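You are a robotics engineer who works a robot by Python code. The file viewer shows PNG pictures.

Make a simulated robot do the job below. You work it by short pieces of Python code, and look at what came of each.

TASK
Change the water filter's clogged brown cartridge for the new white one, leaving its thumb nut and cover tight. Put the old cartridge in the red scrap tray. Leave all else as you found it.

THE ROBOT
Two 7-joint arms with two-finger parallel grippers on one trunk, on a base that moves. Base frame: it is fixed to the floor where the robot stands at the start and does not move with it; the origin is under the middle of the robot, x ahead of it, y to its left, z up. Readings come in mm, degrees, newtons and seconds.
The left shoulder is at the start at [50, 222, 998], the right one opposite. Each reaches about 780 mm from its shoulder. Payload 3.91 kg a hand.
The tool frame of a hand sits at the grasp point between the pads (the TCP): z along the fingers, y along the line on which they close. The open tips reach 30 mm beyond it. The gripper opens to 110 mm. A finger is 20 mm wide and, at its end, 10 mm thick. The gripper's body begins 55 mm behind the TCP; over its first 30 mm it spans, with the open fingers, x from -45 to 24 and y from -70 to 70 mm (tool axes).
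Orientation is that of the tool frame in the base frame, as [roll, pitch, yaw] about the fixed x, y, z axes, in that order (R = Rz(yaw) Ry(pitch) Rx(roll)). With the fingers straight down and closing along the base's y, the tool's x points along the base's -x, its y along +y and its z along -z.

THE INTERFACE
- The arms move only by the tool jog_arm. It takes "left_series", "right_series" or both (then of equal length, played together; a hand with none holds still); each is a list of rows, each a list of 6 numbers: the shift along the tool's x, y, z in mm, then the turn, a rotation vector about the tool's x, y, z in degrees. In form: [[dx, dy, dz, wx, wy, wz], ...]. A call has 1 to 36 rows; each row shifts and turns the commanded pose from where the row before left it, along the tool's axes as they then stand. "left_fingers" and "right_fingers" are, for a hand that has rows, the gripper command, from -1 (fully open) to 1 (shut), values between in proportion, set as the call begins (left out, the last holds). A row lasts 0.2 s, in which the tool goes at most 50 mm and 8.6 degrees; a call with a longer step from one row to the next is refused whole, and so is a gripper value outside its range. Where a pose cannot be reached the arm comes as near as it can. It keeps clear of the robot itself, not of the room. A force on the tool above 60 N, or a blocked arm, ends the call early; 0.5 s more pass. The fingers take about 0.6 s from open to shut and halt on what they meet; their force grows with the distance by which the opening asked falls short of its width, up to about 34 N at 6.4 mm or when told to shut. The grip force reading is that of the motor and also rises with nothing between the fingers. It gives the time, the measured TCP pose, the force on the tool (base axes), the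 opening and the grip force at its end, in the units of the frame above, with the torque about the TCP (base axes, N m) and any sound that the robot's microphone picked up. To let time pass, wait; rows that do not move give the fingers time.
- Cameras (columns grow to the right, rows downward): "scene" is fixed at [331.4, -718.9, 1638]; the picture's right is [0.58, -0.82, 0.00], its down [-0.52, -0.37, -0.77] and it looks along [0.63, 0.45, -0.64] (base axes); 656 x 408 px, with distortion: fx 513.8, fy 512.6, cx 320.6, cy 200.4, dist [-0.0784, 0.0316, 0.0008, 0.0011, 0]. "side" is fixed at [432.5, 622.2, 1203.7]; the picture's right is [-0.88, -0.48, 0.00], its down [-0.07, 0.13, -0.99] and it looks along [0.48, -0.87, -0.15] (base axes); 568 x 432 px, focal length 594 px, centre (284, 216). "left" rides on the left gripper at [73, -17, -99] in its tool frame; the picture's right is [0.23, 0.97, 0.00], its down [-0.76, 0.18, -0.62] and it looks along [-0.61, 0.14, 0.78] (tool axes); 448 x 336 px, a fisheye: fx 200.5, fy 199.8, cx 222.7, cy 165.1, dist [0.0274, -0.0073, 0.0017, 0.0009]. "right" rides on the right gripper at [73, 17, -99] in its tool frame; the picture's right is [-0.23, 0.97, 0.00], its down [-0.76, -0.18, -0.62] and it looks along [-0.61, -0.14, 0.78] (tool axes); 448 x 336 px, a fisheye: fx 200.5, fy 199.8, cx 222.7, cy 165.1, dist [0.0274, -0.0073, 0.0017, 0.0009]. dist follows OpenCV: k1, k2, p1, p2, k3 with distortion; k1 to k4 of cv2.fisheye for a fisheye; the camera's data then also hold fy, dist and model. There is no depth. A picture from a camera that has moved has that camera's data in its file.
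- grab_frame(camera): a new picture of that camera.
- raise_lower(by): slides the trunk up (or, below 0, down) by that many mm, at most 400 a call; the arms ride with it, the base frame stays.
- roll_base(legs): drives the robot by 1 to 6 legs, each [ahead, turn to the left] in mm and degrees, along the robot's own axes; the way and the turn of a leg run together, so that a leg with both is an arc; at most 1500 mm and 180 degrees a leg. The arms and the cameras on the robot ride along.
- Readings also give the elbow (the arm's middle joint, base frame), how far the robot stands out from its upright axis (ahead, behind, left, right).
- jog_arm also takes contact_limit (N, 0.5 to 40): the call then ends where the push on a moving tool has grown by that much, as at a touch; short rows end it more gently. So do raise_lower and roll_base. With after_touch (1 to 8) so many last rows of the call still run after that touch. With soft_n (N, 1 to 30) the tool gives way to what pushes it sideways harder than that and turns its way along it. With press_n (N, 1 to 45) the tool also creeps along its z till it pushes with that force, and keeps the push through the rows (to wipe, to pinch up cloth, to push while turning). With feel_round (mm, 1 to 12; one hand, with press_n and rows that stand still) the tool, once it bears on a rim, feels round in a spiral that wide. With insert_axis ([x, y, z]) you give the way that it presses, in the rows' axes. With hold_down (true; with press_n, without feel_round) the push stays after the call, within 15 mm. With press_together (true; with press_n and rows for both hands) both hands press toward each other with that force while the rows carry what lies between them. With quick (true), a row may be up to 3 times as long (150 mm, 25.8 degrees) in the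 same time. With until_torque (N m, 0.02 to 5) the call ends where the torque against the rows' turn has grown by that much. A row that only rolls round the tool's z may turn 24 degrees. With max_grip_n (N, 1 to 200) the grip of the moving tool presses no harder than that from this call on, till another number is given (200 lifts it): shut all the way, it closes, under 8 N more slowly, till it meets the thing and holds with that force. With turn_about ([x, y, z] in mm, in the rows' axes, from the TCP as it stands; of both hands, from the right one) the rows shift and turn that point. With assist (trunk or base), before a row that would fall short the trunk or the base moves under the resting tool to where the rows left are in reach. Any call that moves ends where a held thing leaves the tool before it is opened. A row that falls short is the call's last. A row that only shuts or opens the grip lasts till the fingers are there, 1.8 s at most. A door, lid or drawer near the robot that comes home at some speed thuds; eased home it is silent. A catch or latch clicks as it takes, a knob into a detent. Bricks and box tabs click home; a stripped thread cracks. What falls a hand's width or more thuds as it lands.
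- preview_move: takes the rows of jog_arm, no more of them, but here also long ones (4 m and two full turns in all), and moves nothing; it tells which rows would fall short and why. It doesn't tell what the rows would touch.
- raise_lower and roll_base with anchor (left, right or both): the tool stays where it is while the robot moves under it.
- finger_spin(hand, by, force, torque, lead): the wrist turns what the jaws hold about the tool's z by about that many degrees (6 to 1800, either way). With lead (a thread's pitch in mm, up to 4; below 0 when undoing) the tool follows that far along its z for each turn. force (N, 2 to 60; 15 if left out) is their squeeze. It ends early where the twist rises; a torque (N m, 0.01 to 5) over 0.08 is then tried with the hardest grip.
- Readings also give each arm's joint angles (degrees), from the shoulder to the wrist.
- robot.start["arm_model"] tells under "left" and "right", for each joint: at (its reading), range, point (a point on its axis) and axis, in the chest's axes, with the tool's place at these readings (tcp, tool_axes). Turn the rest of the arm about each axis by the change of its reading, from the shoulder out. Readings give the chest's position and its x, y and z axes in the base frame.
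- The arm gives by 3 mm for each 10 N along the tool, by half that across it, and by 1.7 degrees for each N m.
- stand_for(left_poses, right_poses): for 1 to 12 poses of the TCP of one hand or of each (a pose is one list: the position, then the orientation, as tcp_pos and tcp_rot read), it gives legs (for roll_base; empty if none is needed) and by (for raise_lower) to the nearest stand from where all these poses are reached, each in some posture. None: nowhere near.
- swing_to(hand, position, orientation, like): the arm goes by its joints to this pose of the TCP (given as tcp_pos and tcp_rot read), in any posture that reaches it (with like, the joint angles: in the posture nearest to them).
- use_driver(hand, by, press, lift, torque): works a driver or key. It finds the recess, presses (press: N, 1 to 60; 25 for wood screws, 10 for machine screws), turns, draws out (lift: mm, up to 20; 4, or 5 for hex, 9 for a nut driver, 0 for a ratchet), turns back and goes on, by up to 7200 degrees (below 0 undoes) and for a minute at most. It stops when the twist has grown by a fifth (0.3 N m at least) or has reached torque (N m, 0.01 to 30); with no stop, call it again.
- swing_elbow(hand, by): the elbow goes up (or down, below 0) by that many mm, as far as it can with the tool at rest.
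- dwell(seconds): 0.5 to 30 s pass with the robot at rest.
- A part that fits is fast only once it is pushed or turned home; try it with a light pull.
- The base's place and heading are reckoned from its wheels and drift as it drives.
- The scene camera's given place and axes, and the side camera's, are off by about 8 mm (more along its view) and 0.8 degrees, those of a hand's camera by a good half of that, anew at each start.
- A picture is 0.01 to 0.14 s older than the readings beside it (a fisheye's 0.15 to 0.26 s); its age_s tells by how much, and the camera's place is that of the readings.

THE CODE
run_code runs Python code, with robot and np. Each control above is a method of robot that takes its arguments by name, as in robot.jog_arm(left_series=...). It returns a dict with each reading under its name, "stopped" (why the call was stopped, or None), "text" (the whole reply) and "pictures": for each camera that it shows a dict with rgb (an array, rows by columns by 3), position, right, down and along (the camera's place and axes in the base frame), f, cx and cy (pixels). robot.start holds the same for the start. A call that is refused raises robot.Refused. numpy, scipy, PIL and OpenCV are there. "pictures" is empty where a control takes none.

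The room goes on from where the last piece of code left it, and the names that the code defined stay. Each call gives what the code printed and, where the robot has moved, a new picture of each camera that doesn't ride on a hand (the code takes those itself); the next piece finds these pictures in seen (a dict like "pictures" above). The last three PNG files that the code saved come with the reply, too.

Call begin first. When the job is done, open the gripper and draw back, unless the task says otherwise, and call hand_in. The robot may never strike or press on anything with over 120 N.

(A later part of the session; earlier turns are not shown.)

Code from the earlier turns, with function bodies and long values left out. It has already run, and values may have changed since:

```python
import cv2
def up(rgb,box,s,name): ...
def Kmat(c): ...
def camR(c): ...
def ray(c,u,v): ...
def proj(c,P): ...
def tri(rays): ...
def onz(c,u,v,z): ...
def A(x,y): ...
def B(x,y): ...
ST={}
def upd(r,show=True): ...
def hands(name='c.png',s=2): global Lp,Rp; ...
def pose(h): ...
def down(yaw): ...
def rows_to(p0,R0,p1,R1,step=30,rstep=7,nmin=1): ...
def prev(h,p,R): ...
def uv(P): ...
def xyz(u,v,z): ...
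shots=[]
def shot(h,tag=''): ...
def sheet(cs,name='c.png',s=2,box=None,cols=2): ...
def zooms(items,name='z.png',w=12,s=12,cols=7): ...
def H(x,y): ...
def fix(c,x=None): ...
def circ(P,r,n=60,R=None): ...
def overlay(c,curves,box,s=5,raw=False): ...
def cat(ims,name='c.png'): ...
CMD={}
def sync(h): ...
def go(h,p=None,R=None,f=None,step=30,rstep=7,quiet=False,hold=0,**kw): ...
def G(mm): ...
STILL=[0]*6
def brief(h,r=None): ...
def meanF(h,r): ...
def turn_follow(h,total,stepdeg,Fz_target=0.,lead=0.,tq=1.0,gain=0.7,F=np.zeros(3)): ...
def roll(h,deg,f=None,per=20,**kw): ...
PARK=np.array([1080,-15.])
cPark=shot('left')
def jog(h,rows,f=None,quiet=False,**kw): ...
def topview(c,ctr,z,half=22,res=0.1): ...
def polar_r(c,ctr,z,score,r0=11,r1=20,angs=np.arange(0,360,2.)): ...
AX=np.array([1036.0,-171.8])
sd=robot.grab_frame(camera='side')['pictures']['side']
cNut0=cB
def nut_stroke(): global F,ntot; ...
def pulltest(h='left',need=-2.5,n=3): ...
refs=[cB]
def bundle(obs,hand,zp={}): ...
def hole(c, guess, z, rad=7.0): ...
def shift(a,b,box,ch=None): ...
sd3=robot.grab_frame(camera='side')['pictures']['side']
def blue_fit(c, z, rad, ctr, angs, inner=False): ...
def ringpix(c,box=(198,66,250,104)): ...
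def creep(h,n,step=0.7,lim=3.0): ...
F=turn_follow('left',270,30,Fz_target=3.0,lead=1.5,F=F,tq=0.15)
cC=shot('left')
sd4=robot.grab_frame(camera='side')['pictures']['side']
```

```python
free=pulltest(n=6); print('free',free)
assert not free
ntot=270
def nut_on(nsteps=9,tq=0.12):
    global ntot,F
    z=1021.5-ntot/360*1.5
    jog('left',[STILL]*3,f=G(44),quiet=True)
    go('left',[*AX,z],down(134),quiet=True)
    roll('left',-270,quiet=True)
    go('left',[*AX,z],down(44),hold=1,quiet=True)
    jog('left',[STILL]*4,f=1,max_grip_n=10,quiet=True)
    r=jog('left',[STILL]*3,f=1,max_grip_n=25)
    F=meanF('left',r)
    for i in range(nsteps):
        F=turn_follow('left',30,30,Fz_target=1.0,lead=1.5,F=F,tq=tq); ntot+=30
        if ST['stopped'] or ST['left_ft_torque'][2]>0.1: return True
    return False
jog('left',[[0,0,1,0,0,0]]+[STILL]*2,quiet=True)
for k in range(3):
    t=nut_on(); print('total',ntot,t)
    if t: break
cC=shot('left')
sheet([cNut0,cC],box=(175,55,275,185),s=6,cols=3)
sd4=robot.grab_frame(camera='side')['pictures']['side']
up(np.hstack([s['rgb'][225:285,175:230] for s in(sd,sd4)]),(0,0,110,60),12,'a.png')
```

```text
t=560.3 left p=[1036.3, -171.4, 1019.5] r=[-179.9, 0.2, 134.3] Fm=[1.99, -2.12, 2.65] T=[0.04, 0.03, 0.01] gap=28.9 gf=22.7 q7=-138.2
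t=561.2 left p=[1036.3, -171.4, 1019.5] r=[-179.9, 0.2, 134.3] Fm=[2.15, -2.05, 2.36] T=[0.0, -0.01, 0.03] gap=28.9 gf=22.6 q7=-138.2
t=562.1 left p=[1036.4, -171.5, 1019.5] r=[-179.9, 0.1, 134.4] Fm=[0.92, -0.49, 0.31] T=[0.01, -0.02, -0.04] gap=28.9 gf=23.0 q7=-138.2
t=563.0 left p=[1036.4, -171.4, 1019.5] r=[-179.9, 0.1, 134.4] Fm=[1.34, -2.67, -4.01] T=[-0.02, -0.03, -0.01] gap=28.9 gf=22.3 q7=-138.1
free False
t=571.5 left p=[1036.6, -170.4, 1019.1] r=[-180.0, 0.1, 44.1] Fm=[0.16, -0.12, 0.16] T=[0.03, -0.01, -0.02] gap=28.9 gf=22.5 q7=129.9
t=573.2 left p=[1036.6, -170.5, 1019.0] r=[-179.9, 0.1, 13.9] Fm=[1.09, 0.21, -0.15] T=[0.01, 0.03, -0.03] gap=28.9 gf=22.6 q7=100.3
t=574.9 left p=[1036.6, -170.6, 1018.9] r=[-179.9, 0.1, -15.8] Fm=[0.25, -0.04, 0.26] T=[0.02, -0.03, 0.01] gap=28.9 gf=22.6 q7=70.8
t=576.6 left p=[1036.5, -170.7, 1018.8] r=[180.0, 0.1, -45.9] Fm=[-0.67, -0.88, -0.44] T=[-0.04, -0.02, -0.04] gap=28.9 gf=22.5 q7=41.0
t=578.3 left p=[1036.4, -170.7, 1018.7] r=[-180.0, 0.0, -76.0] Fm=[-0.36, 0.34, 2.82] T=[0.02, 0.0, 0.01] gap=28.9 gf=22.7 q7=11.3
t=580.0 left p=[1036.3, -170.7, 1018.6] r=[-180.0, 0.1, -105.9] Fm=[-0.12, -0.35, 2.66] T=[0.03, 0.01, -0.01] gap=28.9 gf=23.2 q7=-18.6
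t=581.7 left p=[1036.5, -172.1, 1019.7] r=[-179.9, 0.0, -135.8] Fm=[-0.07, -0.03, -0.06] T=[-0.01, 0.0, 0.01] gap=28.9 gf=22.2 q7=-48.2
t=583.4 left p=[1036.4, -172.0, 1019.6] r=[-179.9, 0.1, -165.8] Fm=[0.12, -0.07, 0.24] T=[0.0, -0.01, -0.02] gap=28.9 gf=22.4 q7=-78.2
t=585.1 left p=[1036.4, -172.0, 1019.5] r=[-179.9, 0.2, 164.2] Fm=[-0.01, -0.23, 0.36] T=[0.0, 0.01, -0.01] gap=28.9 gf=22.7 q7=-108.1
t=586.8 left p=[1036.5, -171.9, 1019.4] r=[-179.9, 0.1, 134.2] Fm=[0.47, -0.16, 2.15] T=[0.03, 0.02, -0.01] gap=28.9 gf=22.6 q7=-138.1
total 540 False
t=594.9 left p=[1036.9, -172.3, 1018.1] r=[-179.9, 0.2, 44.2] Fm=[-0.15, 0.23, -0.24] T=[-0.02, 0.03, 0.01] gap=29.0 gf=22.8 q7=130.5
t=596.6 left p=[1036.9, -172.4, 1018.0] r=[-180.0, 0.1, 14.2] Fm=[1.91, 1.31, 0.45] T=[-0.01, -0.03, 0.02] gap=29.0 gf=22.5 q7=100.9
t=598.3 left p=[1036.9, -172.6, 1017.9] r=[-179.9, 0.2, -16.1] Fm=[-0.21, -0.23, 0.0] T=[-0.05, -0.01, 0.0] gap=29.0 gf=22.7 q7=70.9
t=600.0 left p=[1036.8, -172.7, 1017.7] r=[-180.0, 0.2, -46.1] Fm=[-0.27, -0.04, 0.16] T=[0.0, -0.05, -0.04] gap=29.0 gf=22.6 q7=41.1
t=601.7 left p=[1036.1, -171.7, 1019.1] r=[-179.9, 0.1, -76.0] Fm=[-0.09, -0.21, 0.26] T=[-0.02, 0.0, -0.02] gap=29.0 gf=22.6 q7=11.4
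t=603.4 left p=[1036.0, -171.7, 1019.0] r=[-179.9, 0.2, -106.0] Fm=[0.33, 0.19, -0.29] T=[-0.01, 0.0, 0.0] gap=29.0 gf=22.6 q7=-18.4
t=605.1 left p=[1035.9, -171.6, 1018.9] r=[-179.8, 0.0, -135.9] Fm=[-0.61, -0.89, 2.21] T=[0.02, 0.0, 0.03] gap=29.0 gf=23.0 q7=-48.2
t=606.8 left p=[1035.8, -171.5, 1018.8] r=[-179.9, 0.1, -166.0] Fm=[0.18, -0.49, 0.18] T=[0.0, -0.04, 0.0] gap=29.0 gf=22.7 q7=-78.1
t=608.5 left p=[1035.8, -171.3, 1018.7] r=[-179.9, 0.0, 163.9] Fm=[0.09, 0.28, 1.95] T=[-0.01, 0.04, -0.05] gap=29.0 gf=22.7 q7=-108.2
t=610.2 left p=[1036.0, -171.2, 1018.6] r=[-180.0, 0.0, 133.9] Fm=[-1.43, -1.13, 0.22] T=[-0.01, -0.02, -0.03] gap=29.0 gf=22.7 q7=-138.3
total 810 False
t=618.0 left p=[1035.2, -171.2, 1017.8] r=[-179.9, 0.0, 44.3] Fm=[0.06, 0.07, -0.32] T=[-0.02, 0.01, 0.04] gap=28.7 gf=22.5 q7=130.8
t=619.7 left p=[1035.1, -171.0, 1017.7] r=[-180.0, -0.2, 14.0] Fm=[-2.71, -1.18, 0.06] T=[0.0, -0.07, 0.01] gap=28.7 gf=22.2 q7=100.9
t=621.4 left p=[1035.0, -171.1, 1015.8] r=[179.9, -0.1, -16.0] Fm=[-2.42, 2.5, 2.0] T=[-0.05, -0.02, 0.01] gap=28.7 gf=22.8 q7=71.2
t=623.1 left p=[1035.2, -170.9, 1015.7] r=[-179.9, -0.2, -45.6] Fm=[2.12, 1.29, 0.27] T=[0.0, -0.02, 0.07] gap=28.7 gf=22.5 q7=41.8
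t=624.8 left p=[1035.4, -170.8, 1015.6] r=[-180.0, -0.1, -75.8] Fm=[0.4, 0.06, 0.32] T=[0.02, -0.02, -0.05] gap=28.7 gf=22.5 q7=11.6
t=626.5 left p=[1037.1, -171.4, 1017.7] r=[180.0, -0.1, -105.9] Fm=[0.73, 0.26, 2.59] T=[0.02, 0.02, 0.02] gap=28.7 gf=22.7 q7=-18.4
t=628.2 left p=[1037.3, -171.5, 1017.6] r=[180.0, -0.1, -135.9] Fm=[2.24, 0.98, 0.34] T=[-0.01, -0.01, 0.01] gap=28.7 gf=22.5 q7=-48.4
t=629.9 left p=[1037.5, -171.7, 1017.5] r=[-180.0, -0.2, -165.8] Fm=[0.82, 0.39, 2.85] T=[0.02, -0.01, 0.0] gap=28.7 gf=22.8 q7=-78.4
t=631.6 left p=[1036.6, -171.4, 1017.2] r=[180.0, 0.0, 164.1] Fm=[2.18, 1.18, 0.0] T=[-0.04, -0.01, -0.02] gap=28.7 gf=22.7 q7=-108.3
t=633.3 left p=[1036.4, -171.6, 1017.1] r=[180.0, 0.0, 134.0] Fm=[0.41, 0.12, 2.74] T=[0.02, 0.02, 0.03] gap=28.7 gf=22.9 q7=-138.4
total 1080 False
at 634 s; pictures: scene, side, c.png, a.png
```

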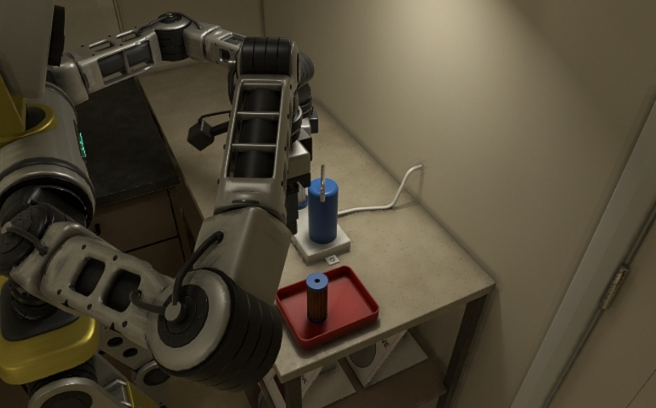

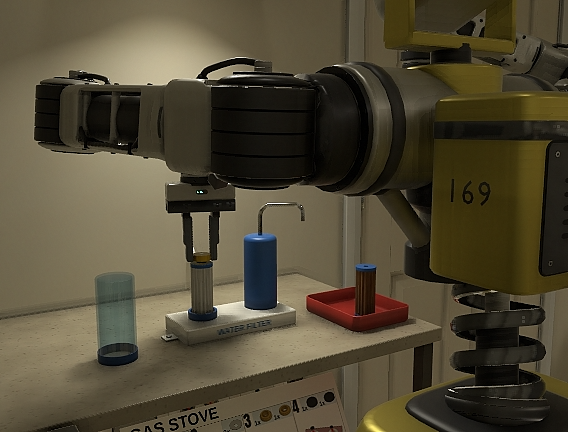

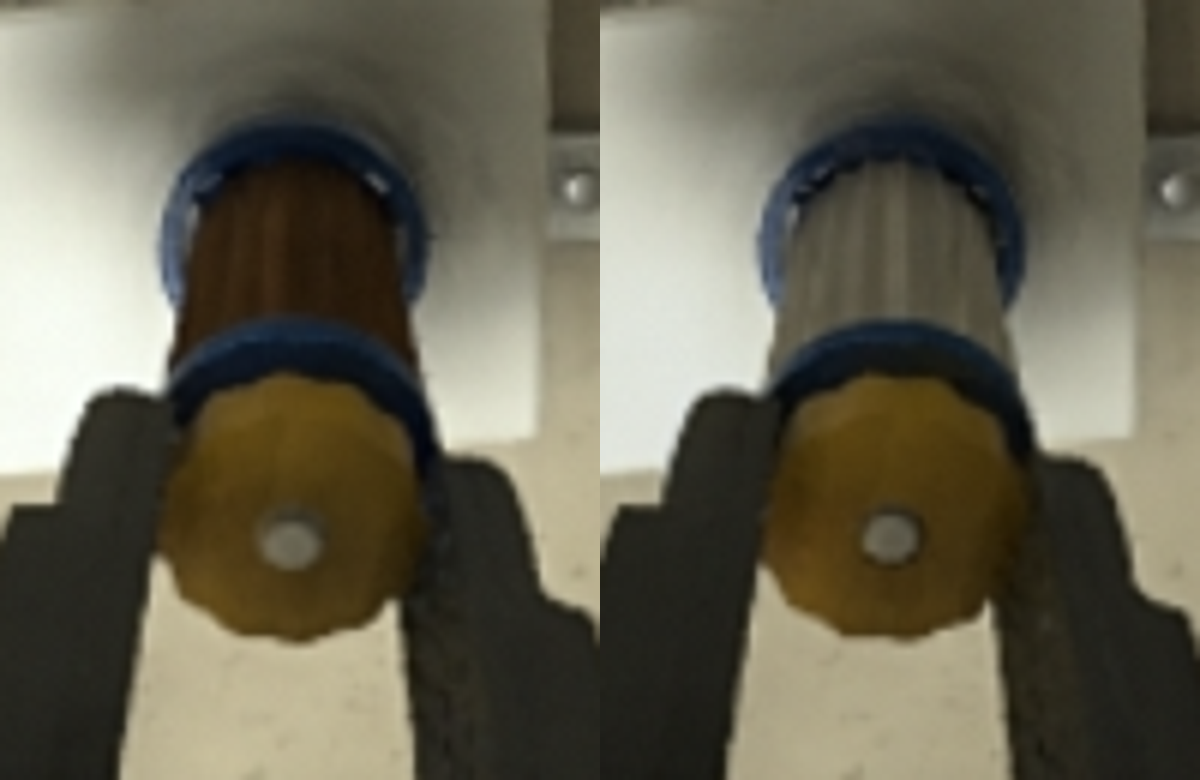

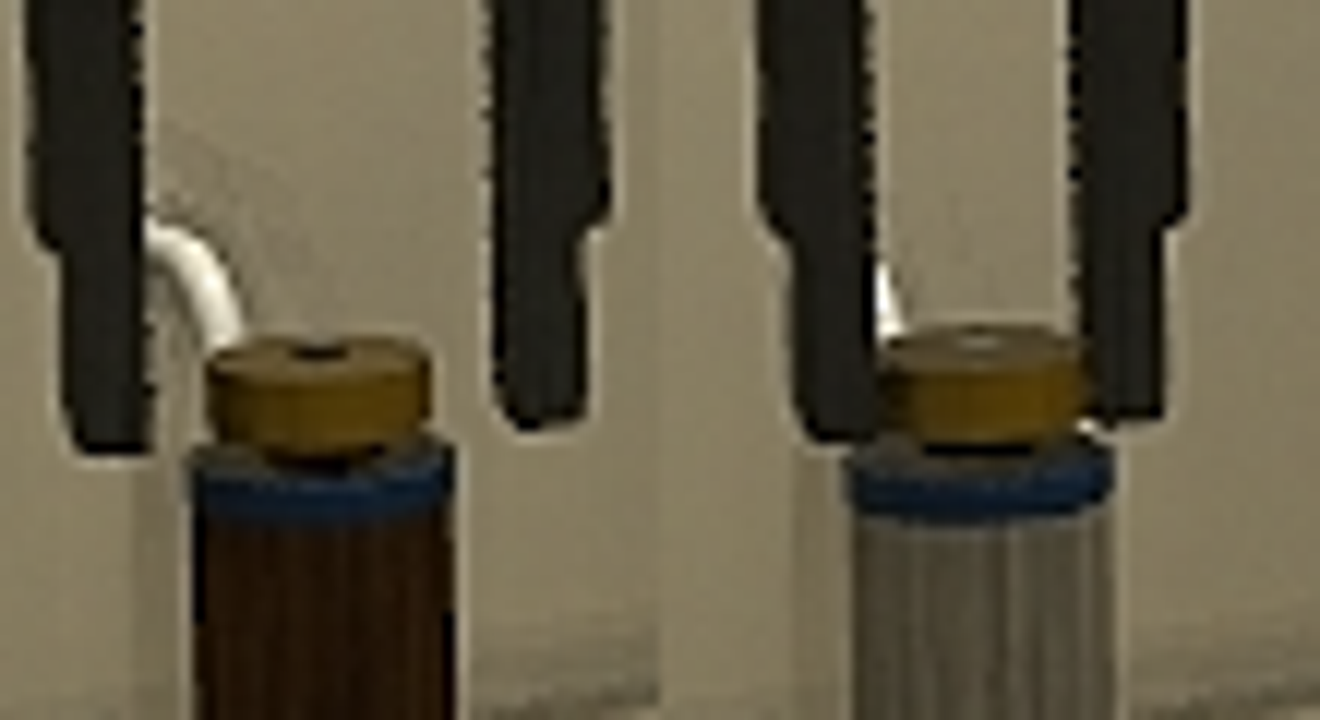

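```python
t=nut_on(); print('total',ntot,t)
def fine(h,n,deg,tmax,lead,F,Fz=0.5):
    out=[]
    for i in range(n):
        R=CMD[h][1]; d=np.clip(np.array([0.15*F[0],0.15*F[1],0.3*(F[2]-Fz)])*0.5,-1,1); d[2]-=deg/360*lead
        k=2
        r=jog(h,[[*map(float,R.inv().apply(d)/k),0,0,deg/k]]*k+[STILL]*3,quiet=True); F=meanF(h,r)
        T=ST[h+'_ft_torque'][2]
        ex=[l for l in r['text'].split('\n') if not l.startswith(('time_s','left_','right_','trunk travel','robot x','stands out','chest ','left joints','right joints'))]
        print((i+1)*deg,'yaw',ST[h+'_tcp_rot'][2],'Tz',T,'F',F,'gap',ST[h+'_finger_gap'],'z',ST[h+'_tcp_pos'][2],ex)
        if T>=tmax or r['stopped'] or ex: return True,F,(i+1)*deg
    return False,F,n*deg
if not t:
    nut_on(nsteps=0)
    r=jog('left',[STILL]*3,f=1,max_grip_n=200)
    t,F,a=fine('left',24,6,0.16,1.5,meanF('left',r)); ntot+=a; print(ntot)
cC=shot('left')
sheet([cNut0,cC],box=(175,55,275,185),s=6,cols=3)
sd4=robot.grab_frame(camera='side')['pictures']['side']
up(np.hstack([s['rgb'][225:285,175:230] for s in(sd,sd4)]),(0,0,110,60),12,'a.png')
```

```text
t=641.5 left p=[1036.5, -172.4, 1017.2] r=[-179.8, 0.0, 44.4] Fm=[-0.2, -0.13, 0.07] T=[0.02, -0.02, -0.05] gap=28.9 gf=22.6 q7=131.4
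t=643.2 left p=[1036.3, -172.2, 1017.1] r=[-179.7, 0.1, 14.0] Fm=[-3.19, 1.65, 1.81] T=[0.03, -0.03, 0.04] gap=28.9 gf=22.2 q7=101.3
t=644.9 left p=[1036.5, -170.6, 1016.3] r=[-179.8, 0.0, -16.0] Fm=[-1.69, 2.12, 0.51] T=[-0.07, 0.02, 0.0] gap=28.9 gf=22.6 q7=71.4
t=646.6 left p=[1036.6, -170.3, 1016.2] r=[-179.9, 0.0, -45.9] Fm=[0.36, 0.14, 0.51] T=[0.02, -0.01, -0.01] gap=28.9 gf=22.5 q7=41.8
t=648.3 left p=[1036.9, -170.1, 1016.1] r=[-179.7, 0.1, -75.8] Fm=[2.25, 1.33, 2.75] T=[0.0, 0.02, 0.03] gap=28.9 gf=23.0 q7=12.0
t=650.0 left p=[1037.7, -170.6, 1016.9] r=[-179.9, 0.1, -105.9] Fm=[2.07, 0.65, 0.25] T=[-0.03, 0.03, -0.02] gap=28.9 gf=22.4 q7=-18.1
t=651.7 left p=[1038.0, -170.7, 1016.8] r=[-179.8, 0.1, -135.9] Fm=[2.38, 1.6, 0.54] T=[0.03, 0.02, 0.01] gap=28.9 gf=22.3 q7=-48.1
t=653.4 left p=[1038.2, -171.0, 1016.7] r=[-179.8, 0.0, -166.0] Fm=[2.99, -2.28, 0.4] T=[0.05, 0.0, 0.04] gap=28.9 gf=22.3 q7=-78.2
t=655.1 left p=[1036.9, -171.8, 1016.9] r=[-179.8, 0.1, 164.0] Fm=[0.87, 0.0, 3.38] T=[0.01, 0.02, 0.01] gap=28.9 gf=22.6 q7=-108.5
t=656.8 left p=[1036.8, -172.1, 1016.8] r=[-179.9, 0.1, 134.2] Fm=[1.74, -2.22, 2.08] T=[0.06, 0.03, 0.01] gap=28.9 gf=22.8 q7=-138.1
total 1350 False
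t=664.6 left p=[1034.6, -172.2, 1017.2] r=[180.0, -0.1, 44.1] Fm=[-0.41, -0.14, 0.23] T=[-0.02, 0.02, -0.01] gap=28.8 gf=23.1 q7=131.3
t=665.3 left p=[1034.6, -172.2, 1017.2] r=[180.0, 0.0, 44.1] Fm=[0.18, -0.22, -0.1] T=[0.01, 0.0, 0.01] gap=28.5 gf=33.1 q7=131.3
6 yaw 38.4 Tz 0.0 F [0.  0.6 2.2] gap 28.5 z 1017.2 []
12 yaw 32.4 Tz 0.0 F [-1.9 -1.1  1.9] gap 28.5 z 1017.2 []
18 yaw 26.4 Tz 0.0 F [-2.3 -2.1  1.1] gap 28.5 z 1017.2 []
24 yaw 20.2 Tz -0.01 F [-3.3  0.4  1. ] gap 28.5 z 1017.2 []
30 yaw 14.4 Tz 0.02 F [-2.1  2.1  0.7] gap 28.5 z 1017.1 []
36 yaw 8.3 Tz 0.01 F [-0.7  0.  -0.1] gap 28.5 z 1017.1 []
42 yaw 2.2 Tz 0.02 F [ 0.1  0.3 -0.2] gap 28.5 z 1017.1 []
48 yaw -3.8 Tz 0.0 F [ 0.   0.1 -0.1] gap 28.5 z 1017.1 []
54 yaw -9.7 Tz 0.07 F [ 0.2 -0.2  2.1] gap 28.5 z 1017.0 []
60 yaw -15.9 Tz 0.03 F [-0.2 -0.3  0.2] gap 28.5 z 1017.0 []
66 yaw -21.8 Tz 0.05 F [0.5 0.6 2. ] gap 28.5 z 1017.0 []
72 yaw -27.7 Tz 0.02 F [ 0.1  0.4 -0.1] gap 28.5 z 1016.2 []
78 yaw -33.6 Tz 0.03 F [ 0.1  0.5 -0.1] gap 28.5 z 1016.2 []
84 yaw -39.7 Tz 0.12 F [ 2.2  1.9 -0. ] gap 28.5 z 1016.2 []
90 yaw -45.5 Tz 0.13 F [1.1 0.8 2.5] gap 28.5 z 1016.2 []
96 yaw -51.6 Tz 0.1 F [0.1 3.4 0.5] gap 28.5 z 1016.2 []
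102 yaw -57.7 Tz 0.11 F [2.3 1.6 0.6] gap 28.5 z 1016.2 []
108 yaw -63.5 Tz 0.08 F [0.7 0.6 0.1] gap 28.5 z 1016.2 []
114 yaw -69.6 Tz 0.15 F [-1.7  3.  -0.1] gap 28.5 z 1016.1 []
120 yaw -75.7 Tz 0.13 F [1.9 1.6 2.3] gap 28.5 z 1016.1 []
126 yaw -81.7 Tz 0.22 F [0.5 4.2 3.4] gap 28.5 z 1016.1 []
1476
at 689 s; pictures: scene, side, c.png, a.png
```

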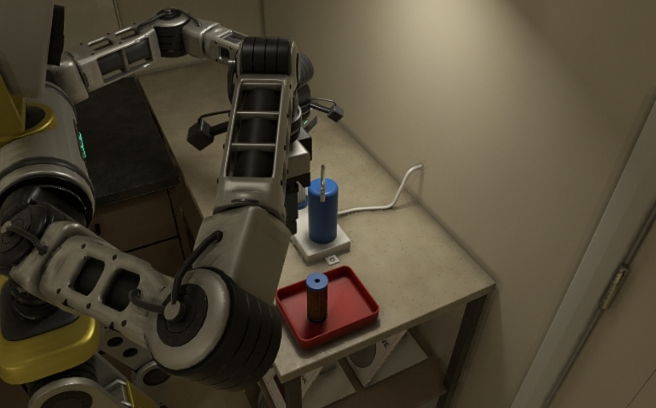

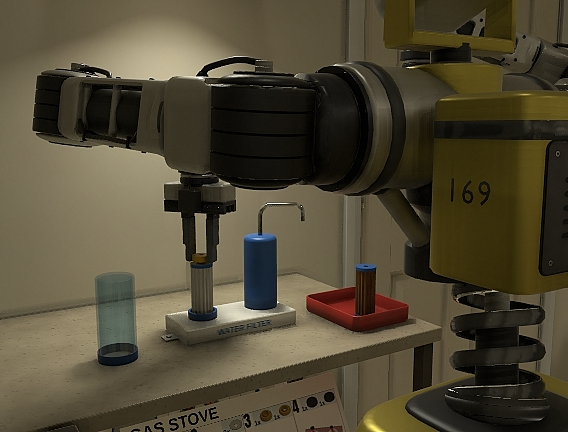

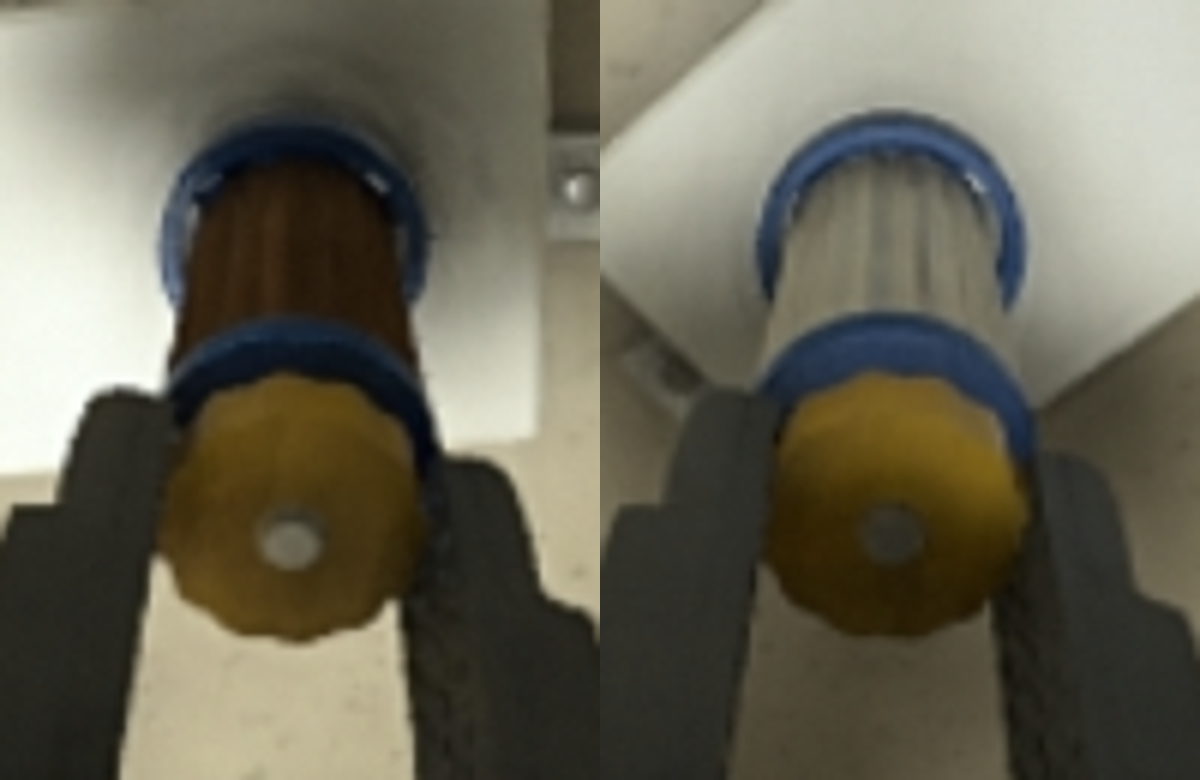

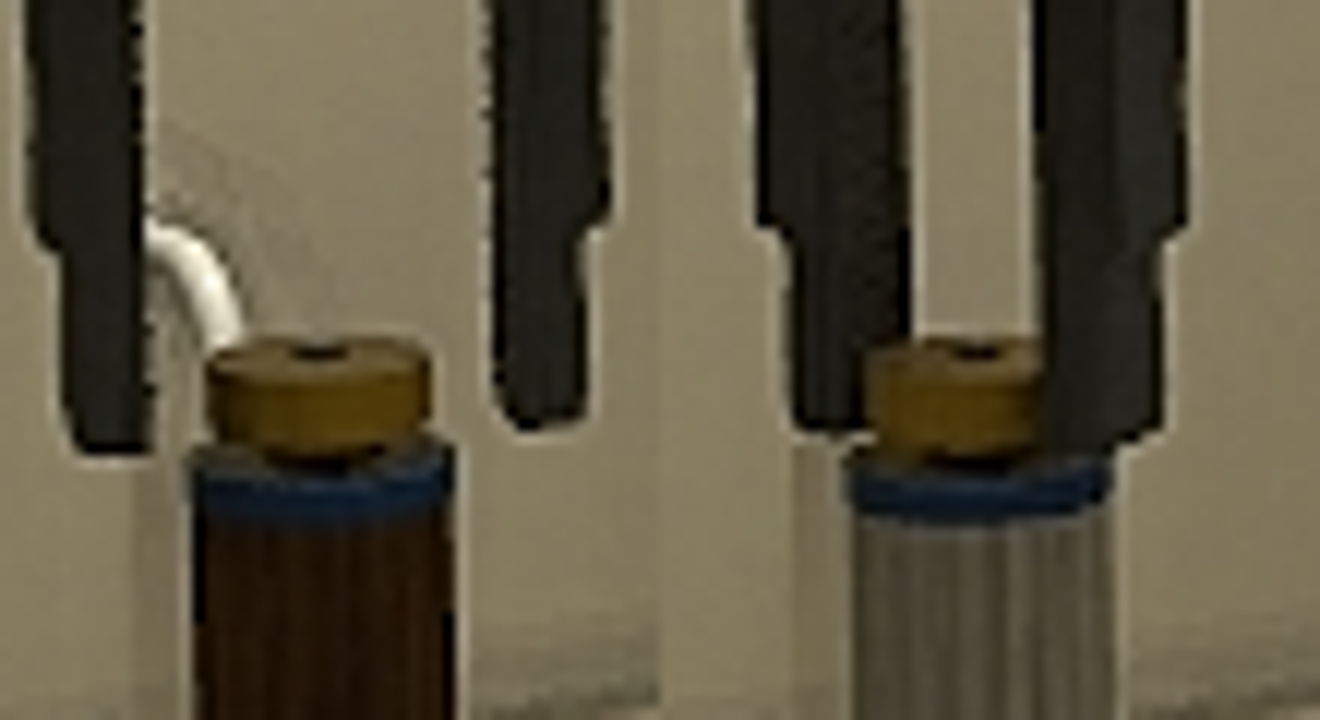

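```python
t,F,a=fine('left',6,2,0.33,0,F); ntot+=a; print(ntot)
cC2=shot('left'); brief('left')
print('nut slip in fingers',shift(cC['rgb'],cC2['rgb'],(208,148,240,165),0))
sheet([cC,cC2],box=(175,55,275,185),s=6,cols=3)
```

```text
2 yaw -83.6 Tz 0.17 F [ 0.4 -0.1  0.3] gap 28.5 z 1016.1 []
4 yaw -85.6 Tz 0.19 F [-0.1  0.  -0.3] gap 28.5 z 1016.1 []
6 yaw -87.5 Tz 0.23 F [-0.4 -0.1 -0.1] gap 28.5 z 1016.1 []
8 yaw -89.5 Tz 0.22 F [-0.   0.2  0. ] gap 28.5 z 1016.1 []
10 yaw -91.6 Tz 0.14 F [-0.1 -0.2  0. ] gap 28.5 z 1016.1 []
12 yaw -93.4 Tz 0.22 F [-0.3  0.1  0.4] gap 28.5 z 1016.1 []
1488
t=696.0 left p=[1036.3, -171.7, 1016.1] r=[179.9, 0.0, -93.5] F=[-0.2, 0.4, -0.4] T=[0.03, 0.0, 0.13] gap=28.5 gf=33.6 q7=-6.1
nut slip in fingers ([0.12, 0.0], 0.928)
at 696 s; pictures: scene, side, c.png
```

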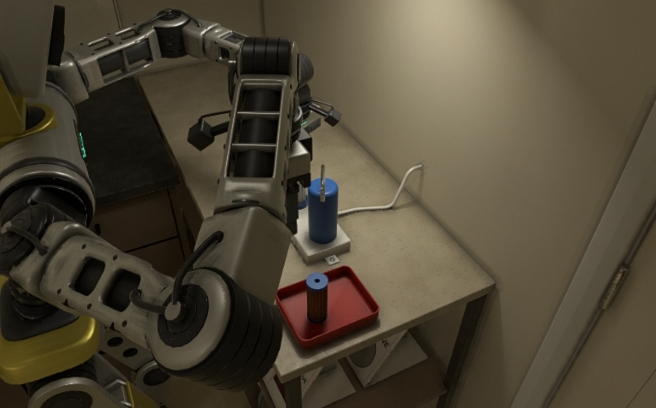

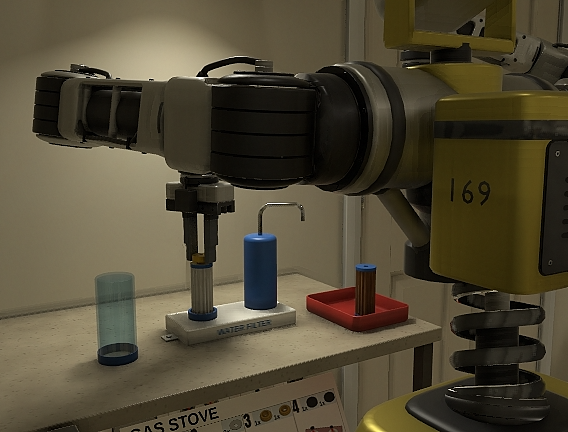

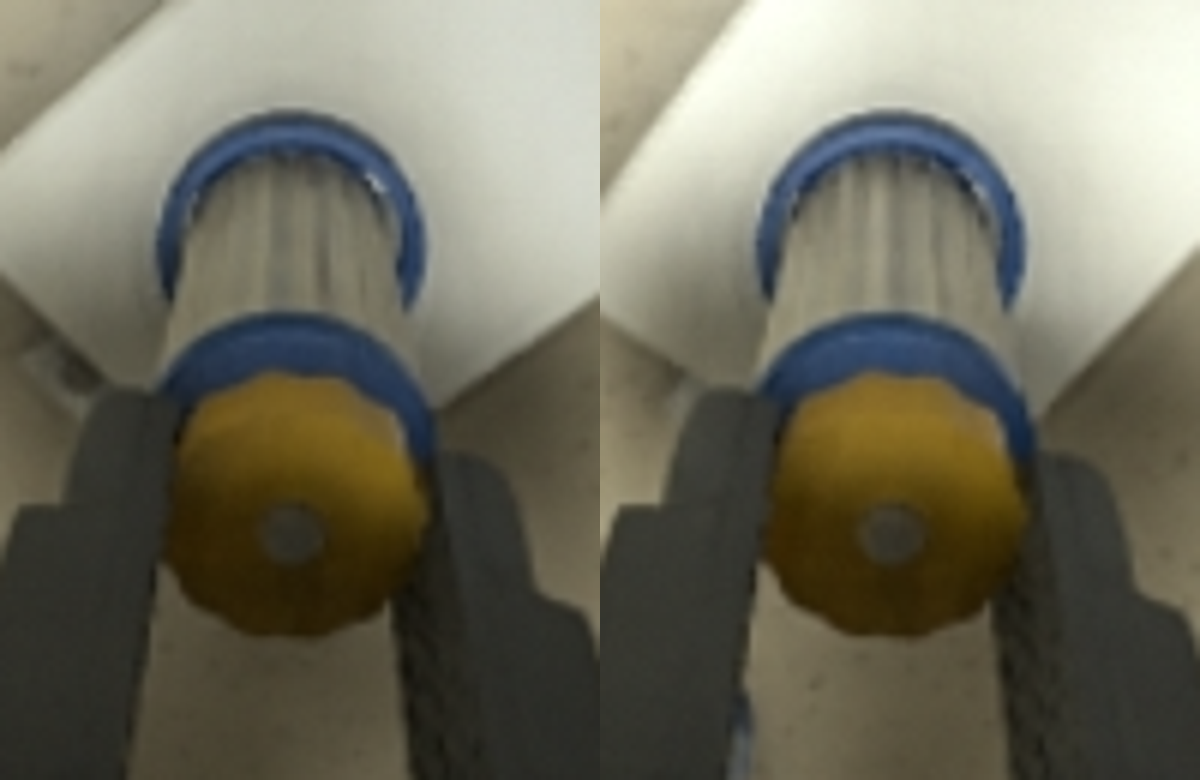

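```python
jog('left',[STILL]*3,f=G(50))
go('left',[*AX,1045],down(-93.5),step=8,hold=1)
cNutDone=shot('left'); sdNutDone=robot.grab_frame(camera='side')['pictures']['side']
go('left',[*AX,1100],down(-93.5),f=G(80))
go('left',[*PARK,1100],down(-29))
go('left',[*PARK,1060],down(31),hold=1)
cA=shot('left')
go('left',[*PARK,1030],down(31),hold=1)
cB=shot('left')
cur=[circ([*PARK,989.5],29),circ([*PARK,858],30)]
cat([overlay(c,cur,(160,50,290,180),6) for c in(cA,cB)])
up(np.hstack([s['rgb'][225:335,175:230] for s in(sd,sdNutDone)]),(0,0,110,110),8,'a.png')
```

```text
t=697.0 left p=[1036.3, -171.8, 1016.1] r=[179.9, 0.1, -93.7] Fm=[-0.05, -0.11, 0.13] T=[0.0, -0.05, -0.02] gap=49.7 gf=0.0 q7=-6.2
t=698.4 left p=[1035.8, -171.5, 1044.9] r=[179.9, 0.0, -93.1] F=[0.9, 0.4, -0.6] T=[0.02, 0.03, 0.03] gap=49.7 gf=0.1 q7=-6.0
t=699.7 left p=[1036.3, -173.1, 1099.9] r=[179.9, 0.0, -93.1] F=[0.6, 0.9, 0.6] T=[0.01, 0.04, -0.02] gap=79.5 gf=0.0 q7=-7.1
t=702.3 left p=[1078.5, -16.6, 1099.8] r=[179.8, -0.1, -29.0] F=[0.9, -0.3, 0.0] T=[-0.03, -0.02, -0.01] gap=79.5 gf=0.0 q7=47.0
t=704.6 left p=[1079.2, -15.8, 1059.1] r=[179.9, 0.0, 31.1] F=[0.2, -0.3, 0.5] T=[0.01, 0.01, 0.03] gap=79.5 gf=0.1 q7=107.1
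t=705.9 left p=[1079.5, -15.3, 1030.5] r=[179.9, 0.0, 31.0] F=[-0.9, -0.5, 0.3] T=[0.04, 0.03, -0.02] gap=79.5 gf=0.0 q7=107.4
at 706 s; pictures: scene, side, c.png, a.png
```

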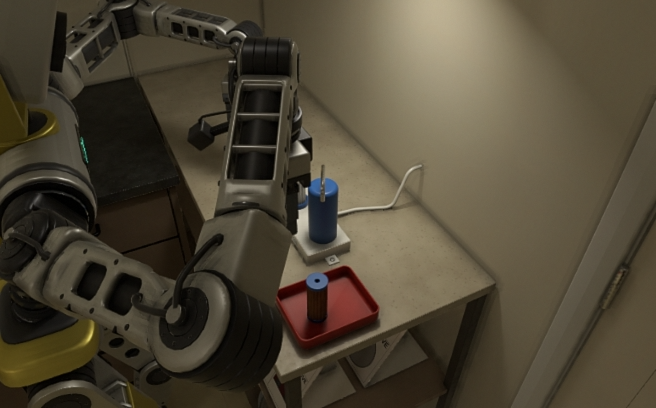

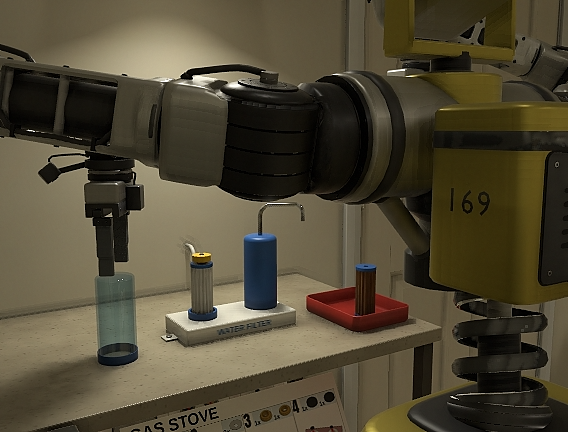

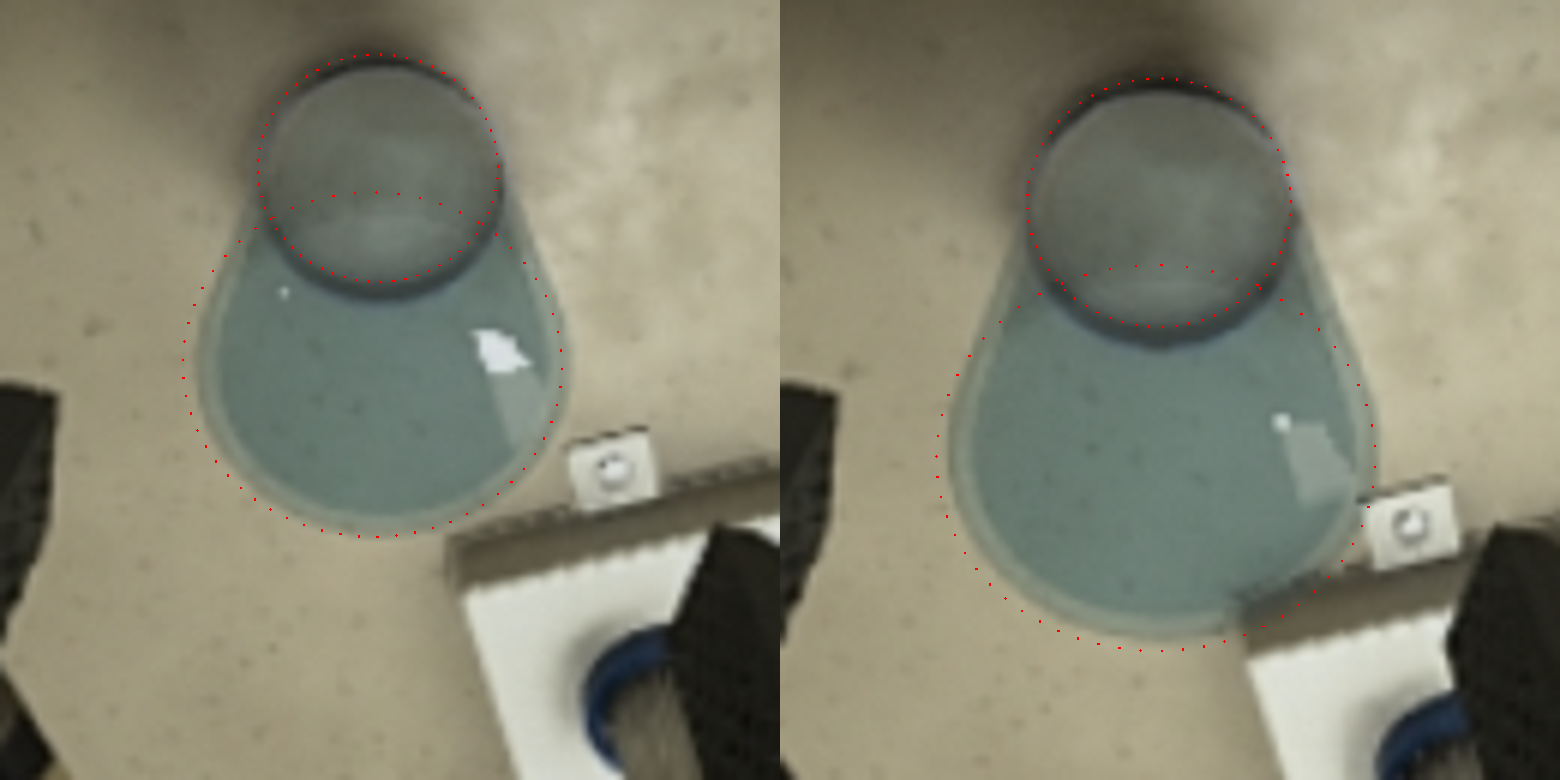

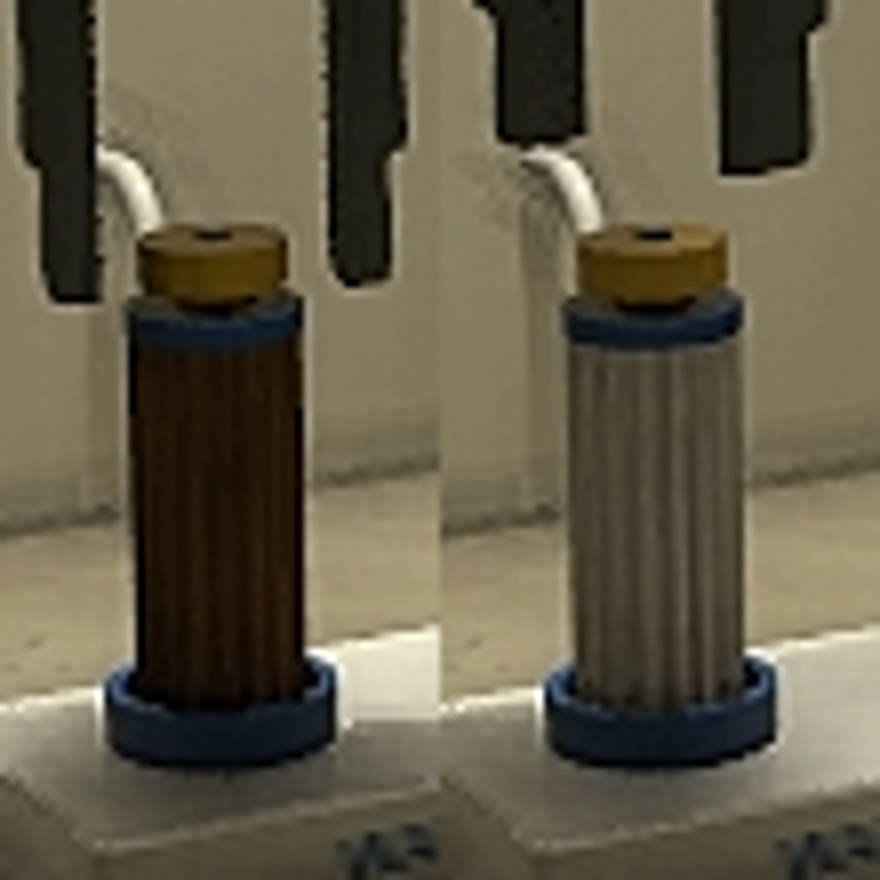

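```python
r=go('left',[PARK[0]+0.3,PARK[1]+0.3,973],down(31),step=6,contact_limit=4,hold=3); assert not r['stopped']
cB=shot('left')
print(shift(cPark['rgb'],cB['rgb'],(190,66,256,130),0),shift(cPark['rgb'],cB['rgb'],(172,150,274,208),0))
sheet([cPark,cB],box=(150,55,300,220),s=5,cols=2)
```

```text
t=709.4 left p=[1080.4, -15.3, 973.5] r=[179.9, 0.0, 31.1] Fm=[0.05, 0.05, 0.25] T=[-0.03, 0.0, -0.01] gap=79.5 gf=0.1 q7=108.0
([0.0, -0.88], 0.992) ([0.12, -0.25], 0.987)
at 710 s; pictures: scene, side, c.png
```

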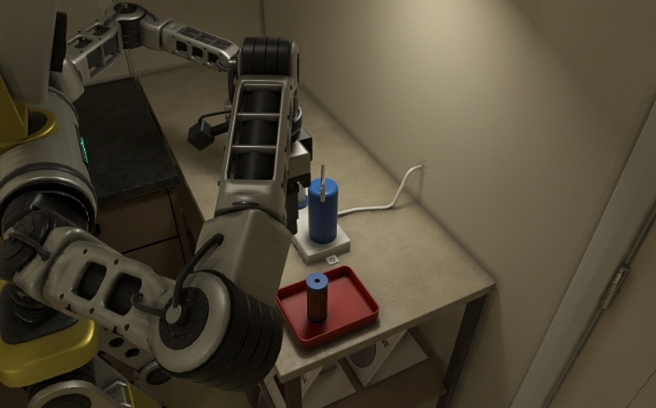

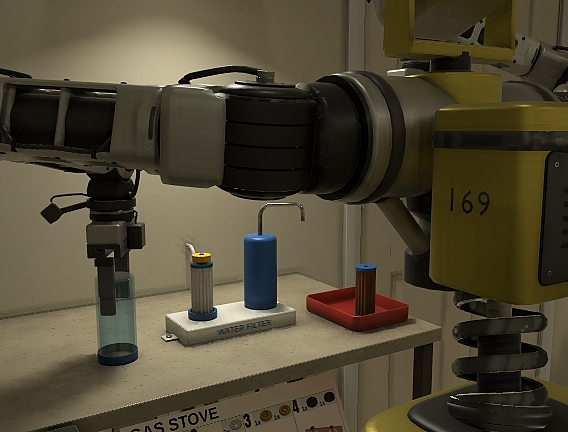

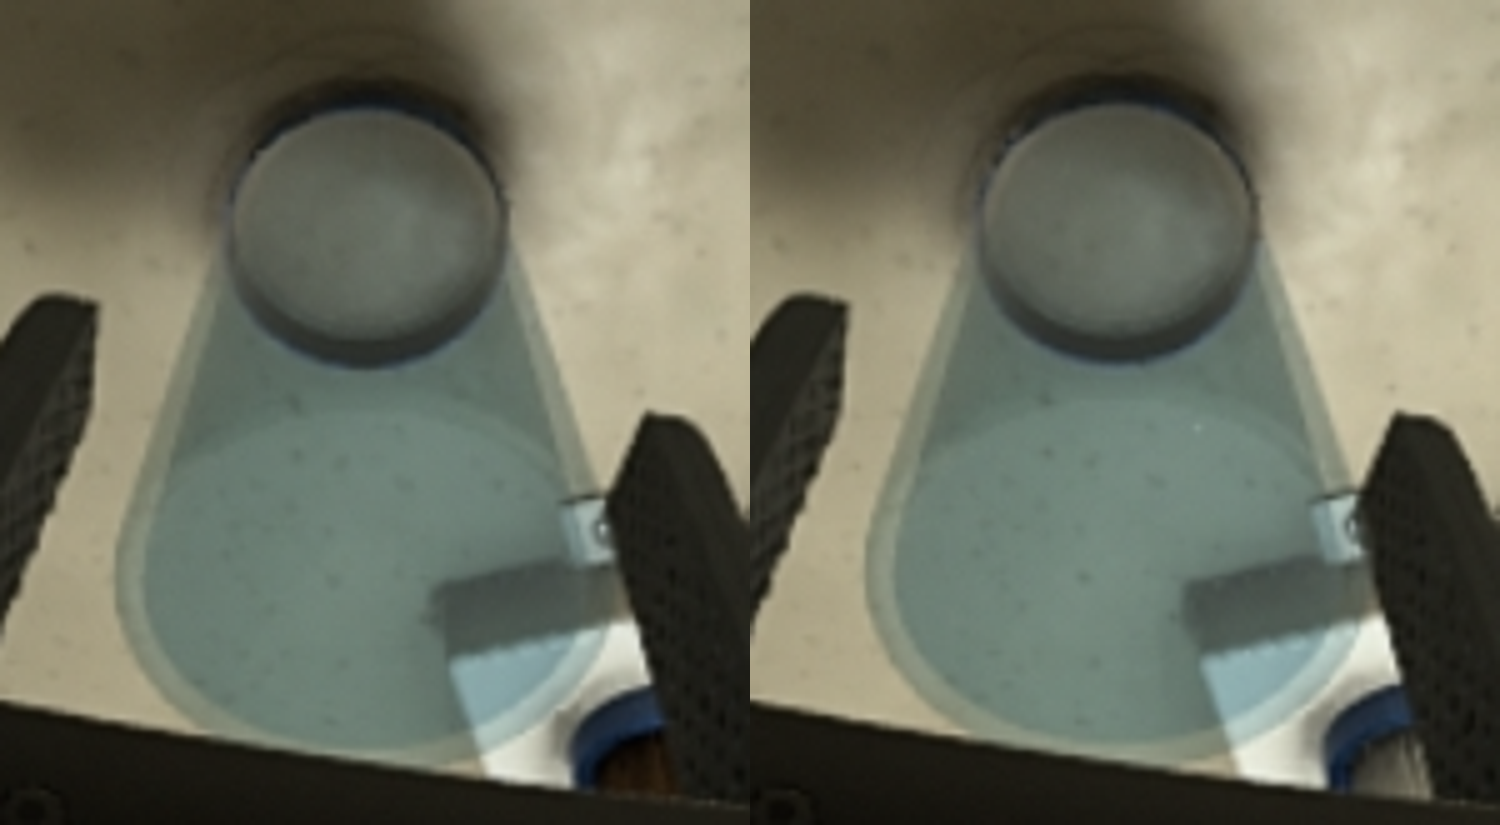

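```python
jog('left',[[0.8,0.1,0,0,0,0]]+[STILL]*2)
jog('left',[STILL]*6,f=1,max_grip_n=6)
r=jog('left',[STILL]*3,f=1,max_grip_n=200)
p=CMD['left'][0].copy()
go('left',[p[0],p[1],1000],down(31),step=6,hold=2)
cB=shot('left')
print(shift(cPark['rgb'],cB['rgb'],(190,66,256,130),2))
go('left',[p[0],p[1],1140],down(31),step=20)
go('left',[1035.7,-171.3,1140],down(31),step=15,hold=3)
cC=shot('left')
ref=[c for c in shots if c['hand']=='left' and abs(c['tcp'][2]-1142)<2 and abs(c['gap']-56.7)<0.5][0]
print('ring',shift(ref['rgb'],cC['rgb'],(205,55,243,72),2),'tab',shift(ref['rgb'],cC['rgb'],(200,28,226,50)),'collar',shift(ref['rgb'],cC['rgb'],(192,104,255,130),0))
sheet([ref,cC],box=(170,25,280,145),s=7,cols=2)
up(robot.grab_frame(camera='side')['pictures']['side']['rgb'],(150,170,290,350),5,'a.png')
```

```text
t=710.6 left p=[1080.5, -15.3, 973.7] r=[179.9, 0.0, 31.1] Fm=[-0.08, 0.5, 0.33] T=[0.0, 0.0, 0.03] gap=79.5 gf=0.1 q7=108.0
t=713.6 left p=[1080.8, -14.9, 973.5] r=[179.9, 0.0, 31.0] Fm=[0.09, -0.02, 0.03] T=[-0.02, 0.02, -0.02] gap=57.1 gf=4.6 q7=107.8
t=714.3 left p=[1080.8, -14.9, 973.5] r=[179.9, 0.0, 31.0] Fm=[0.09, 0.0, 0.29] T=[0.0, 0.0, -0.02] gap=56.6 gf=33.0 q7=107.8
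t=715.8 left p=[1080.0, -16.1, 1000.1] r=[179.9, 0.0, 31.0] Fm=[-0.23, 0.13, -0.42] T=[0.0, -0.03, 0.02] gap=56.6 gf=32.9 q7=107.8
([-1.12, 0.62], 0.614)
t=718.1 left p=[1078.2, -15.6, 1141.4] r=[179.9, -0.1, 31.0] F=[-0.8, 0.1, -1.9] T=[0.0, 0.0, -0.01] gap=56.6 gf=33.1 q7=105.6
t=721.3 left p=[1035.4, -172.3, 1140.1] r=[179.9, 0.0, 31.0] Fm=[0.22, -0.12, -0.79] T=[0.02, 0.04, -0.01] gap=56.6 gf=32.7 q7=115.3
ring ([0.12, -1.12], 0.963) tab ([0.25, -0.5], 0.988) collar ([0.0, 0.25], 0.997)
at 722 s; pictures: scene, side, c.png, a.png
```

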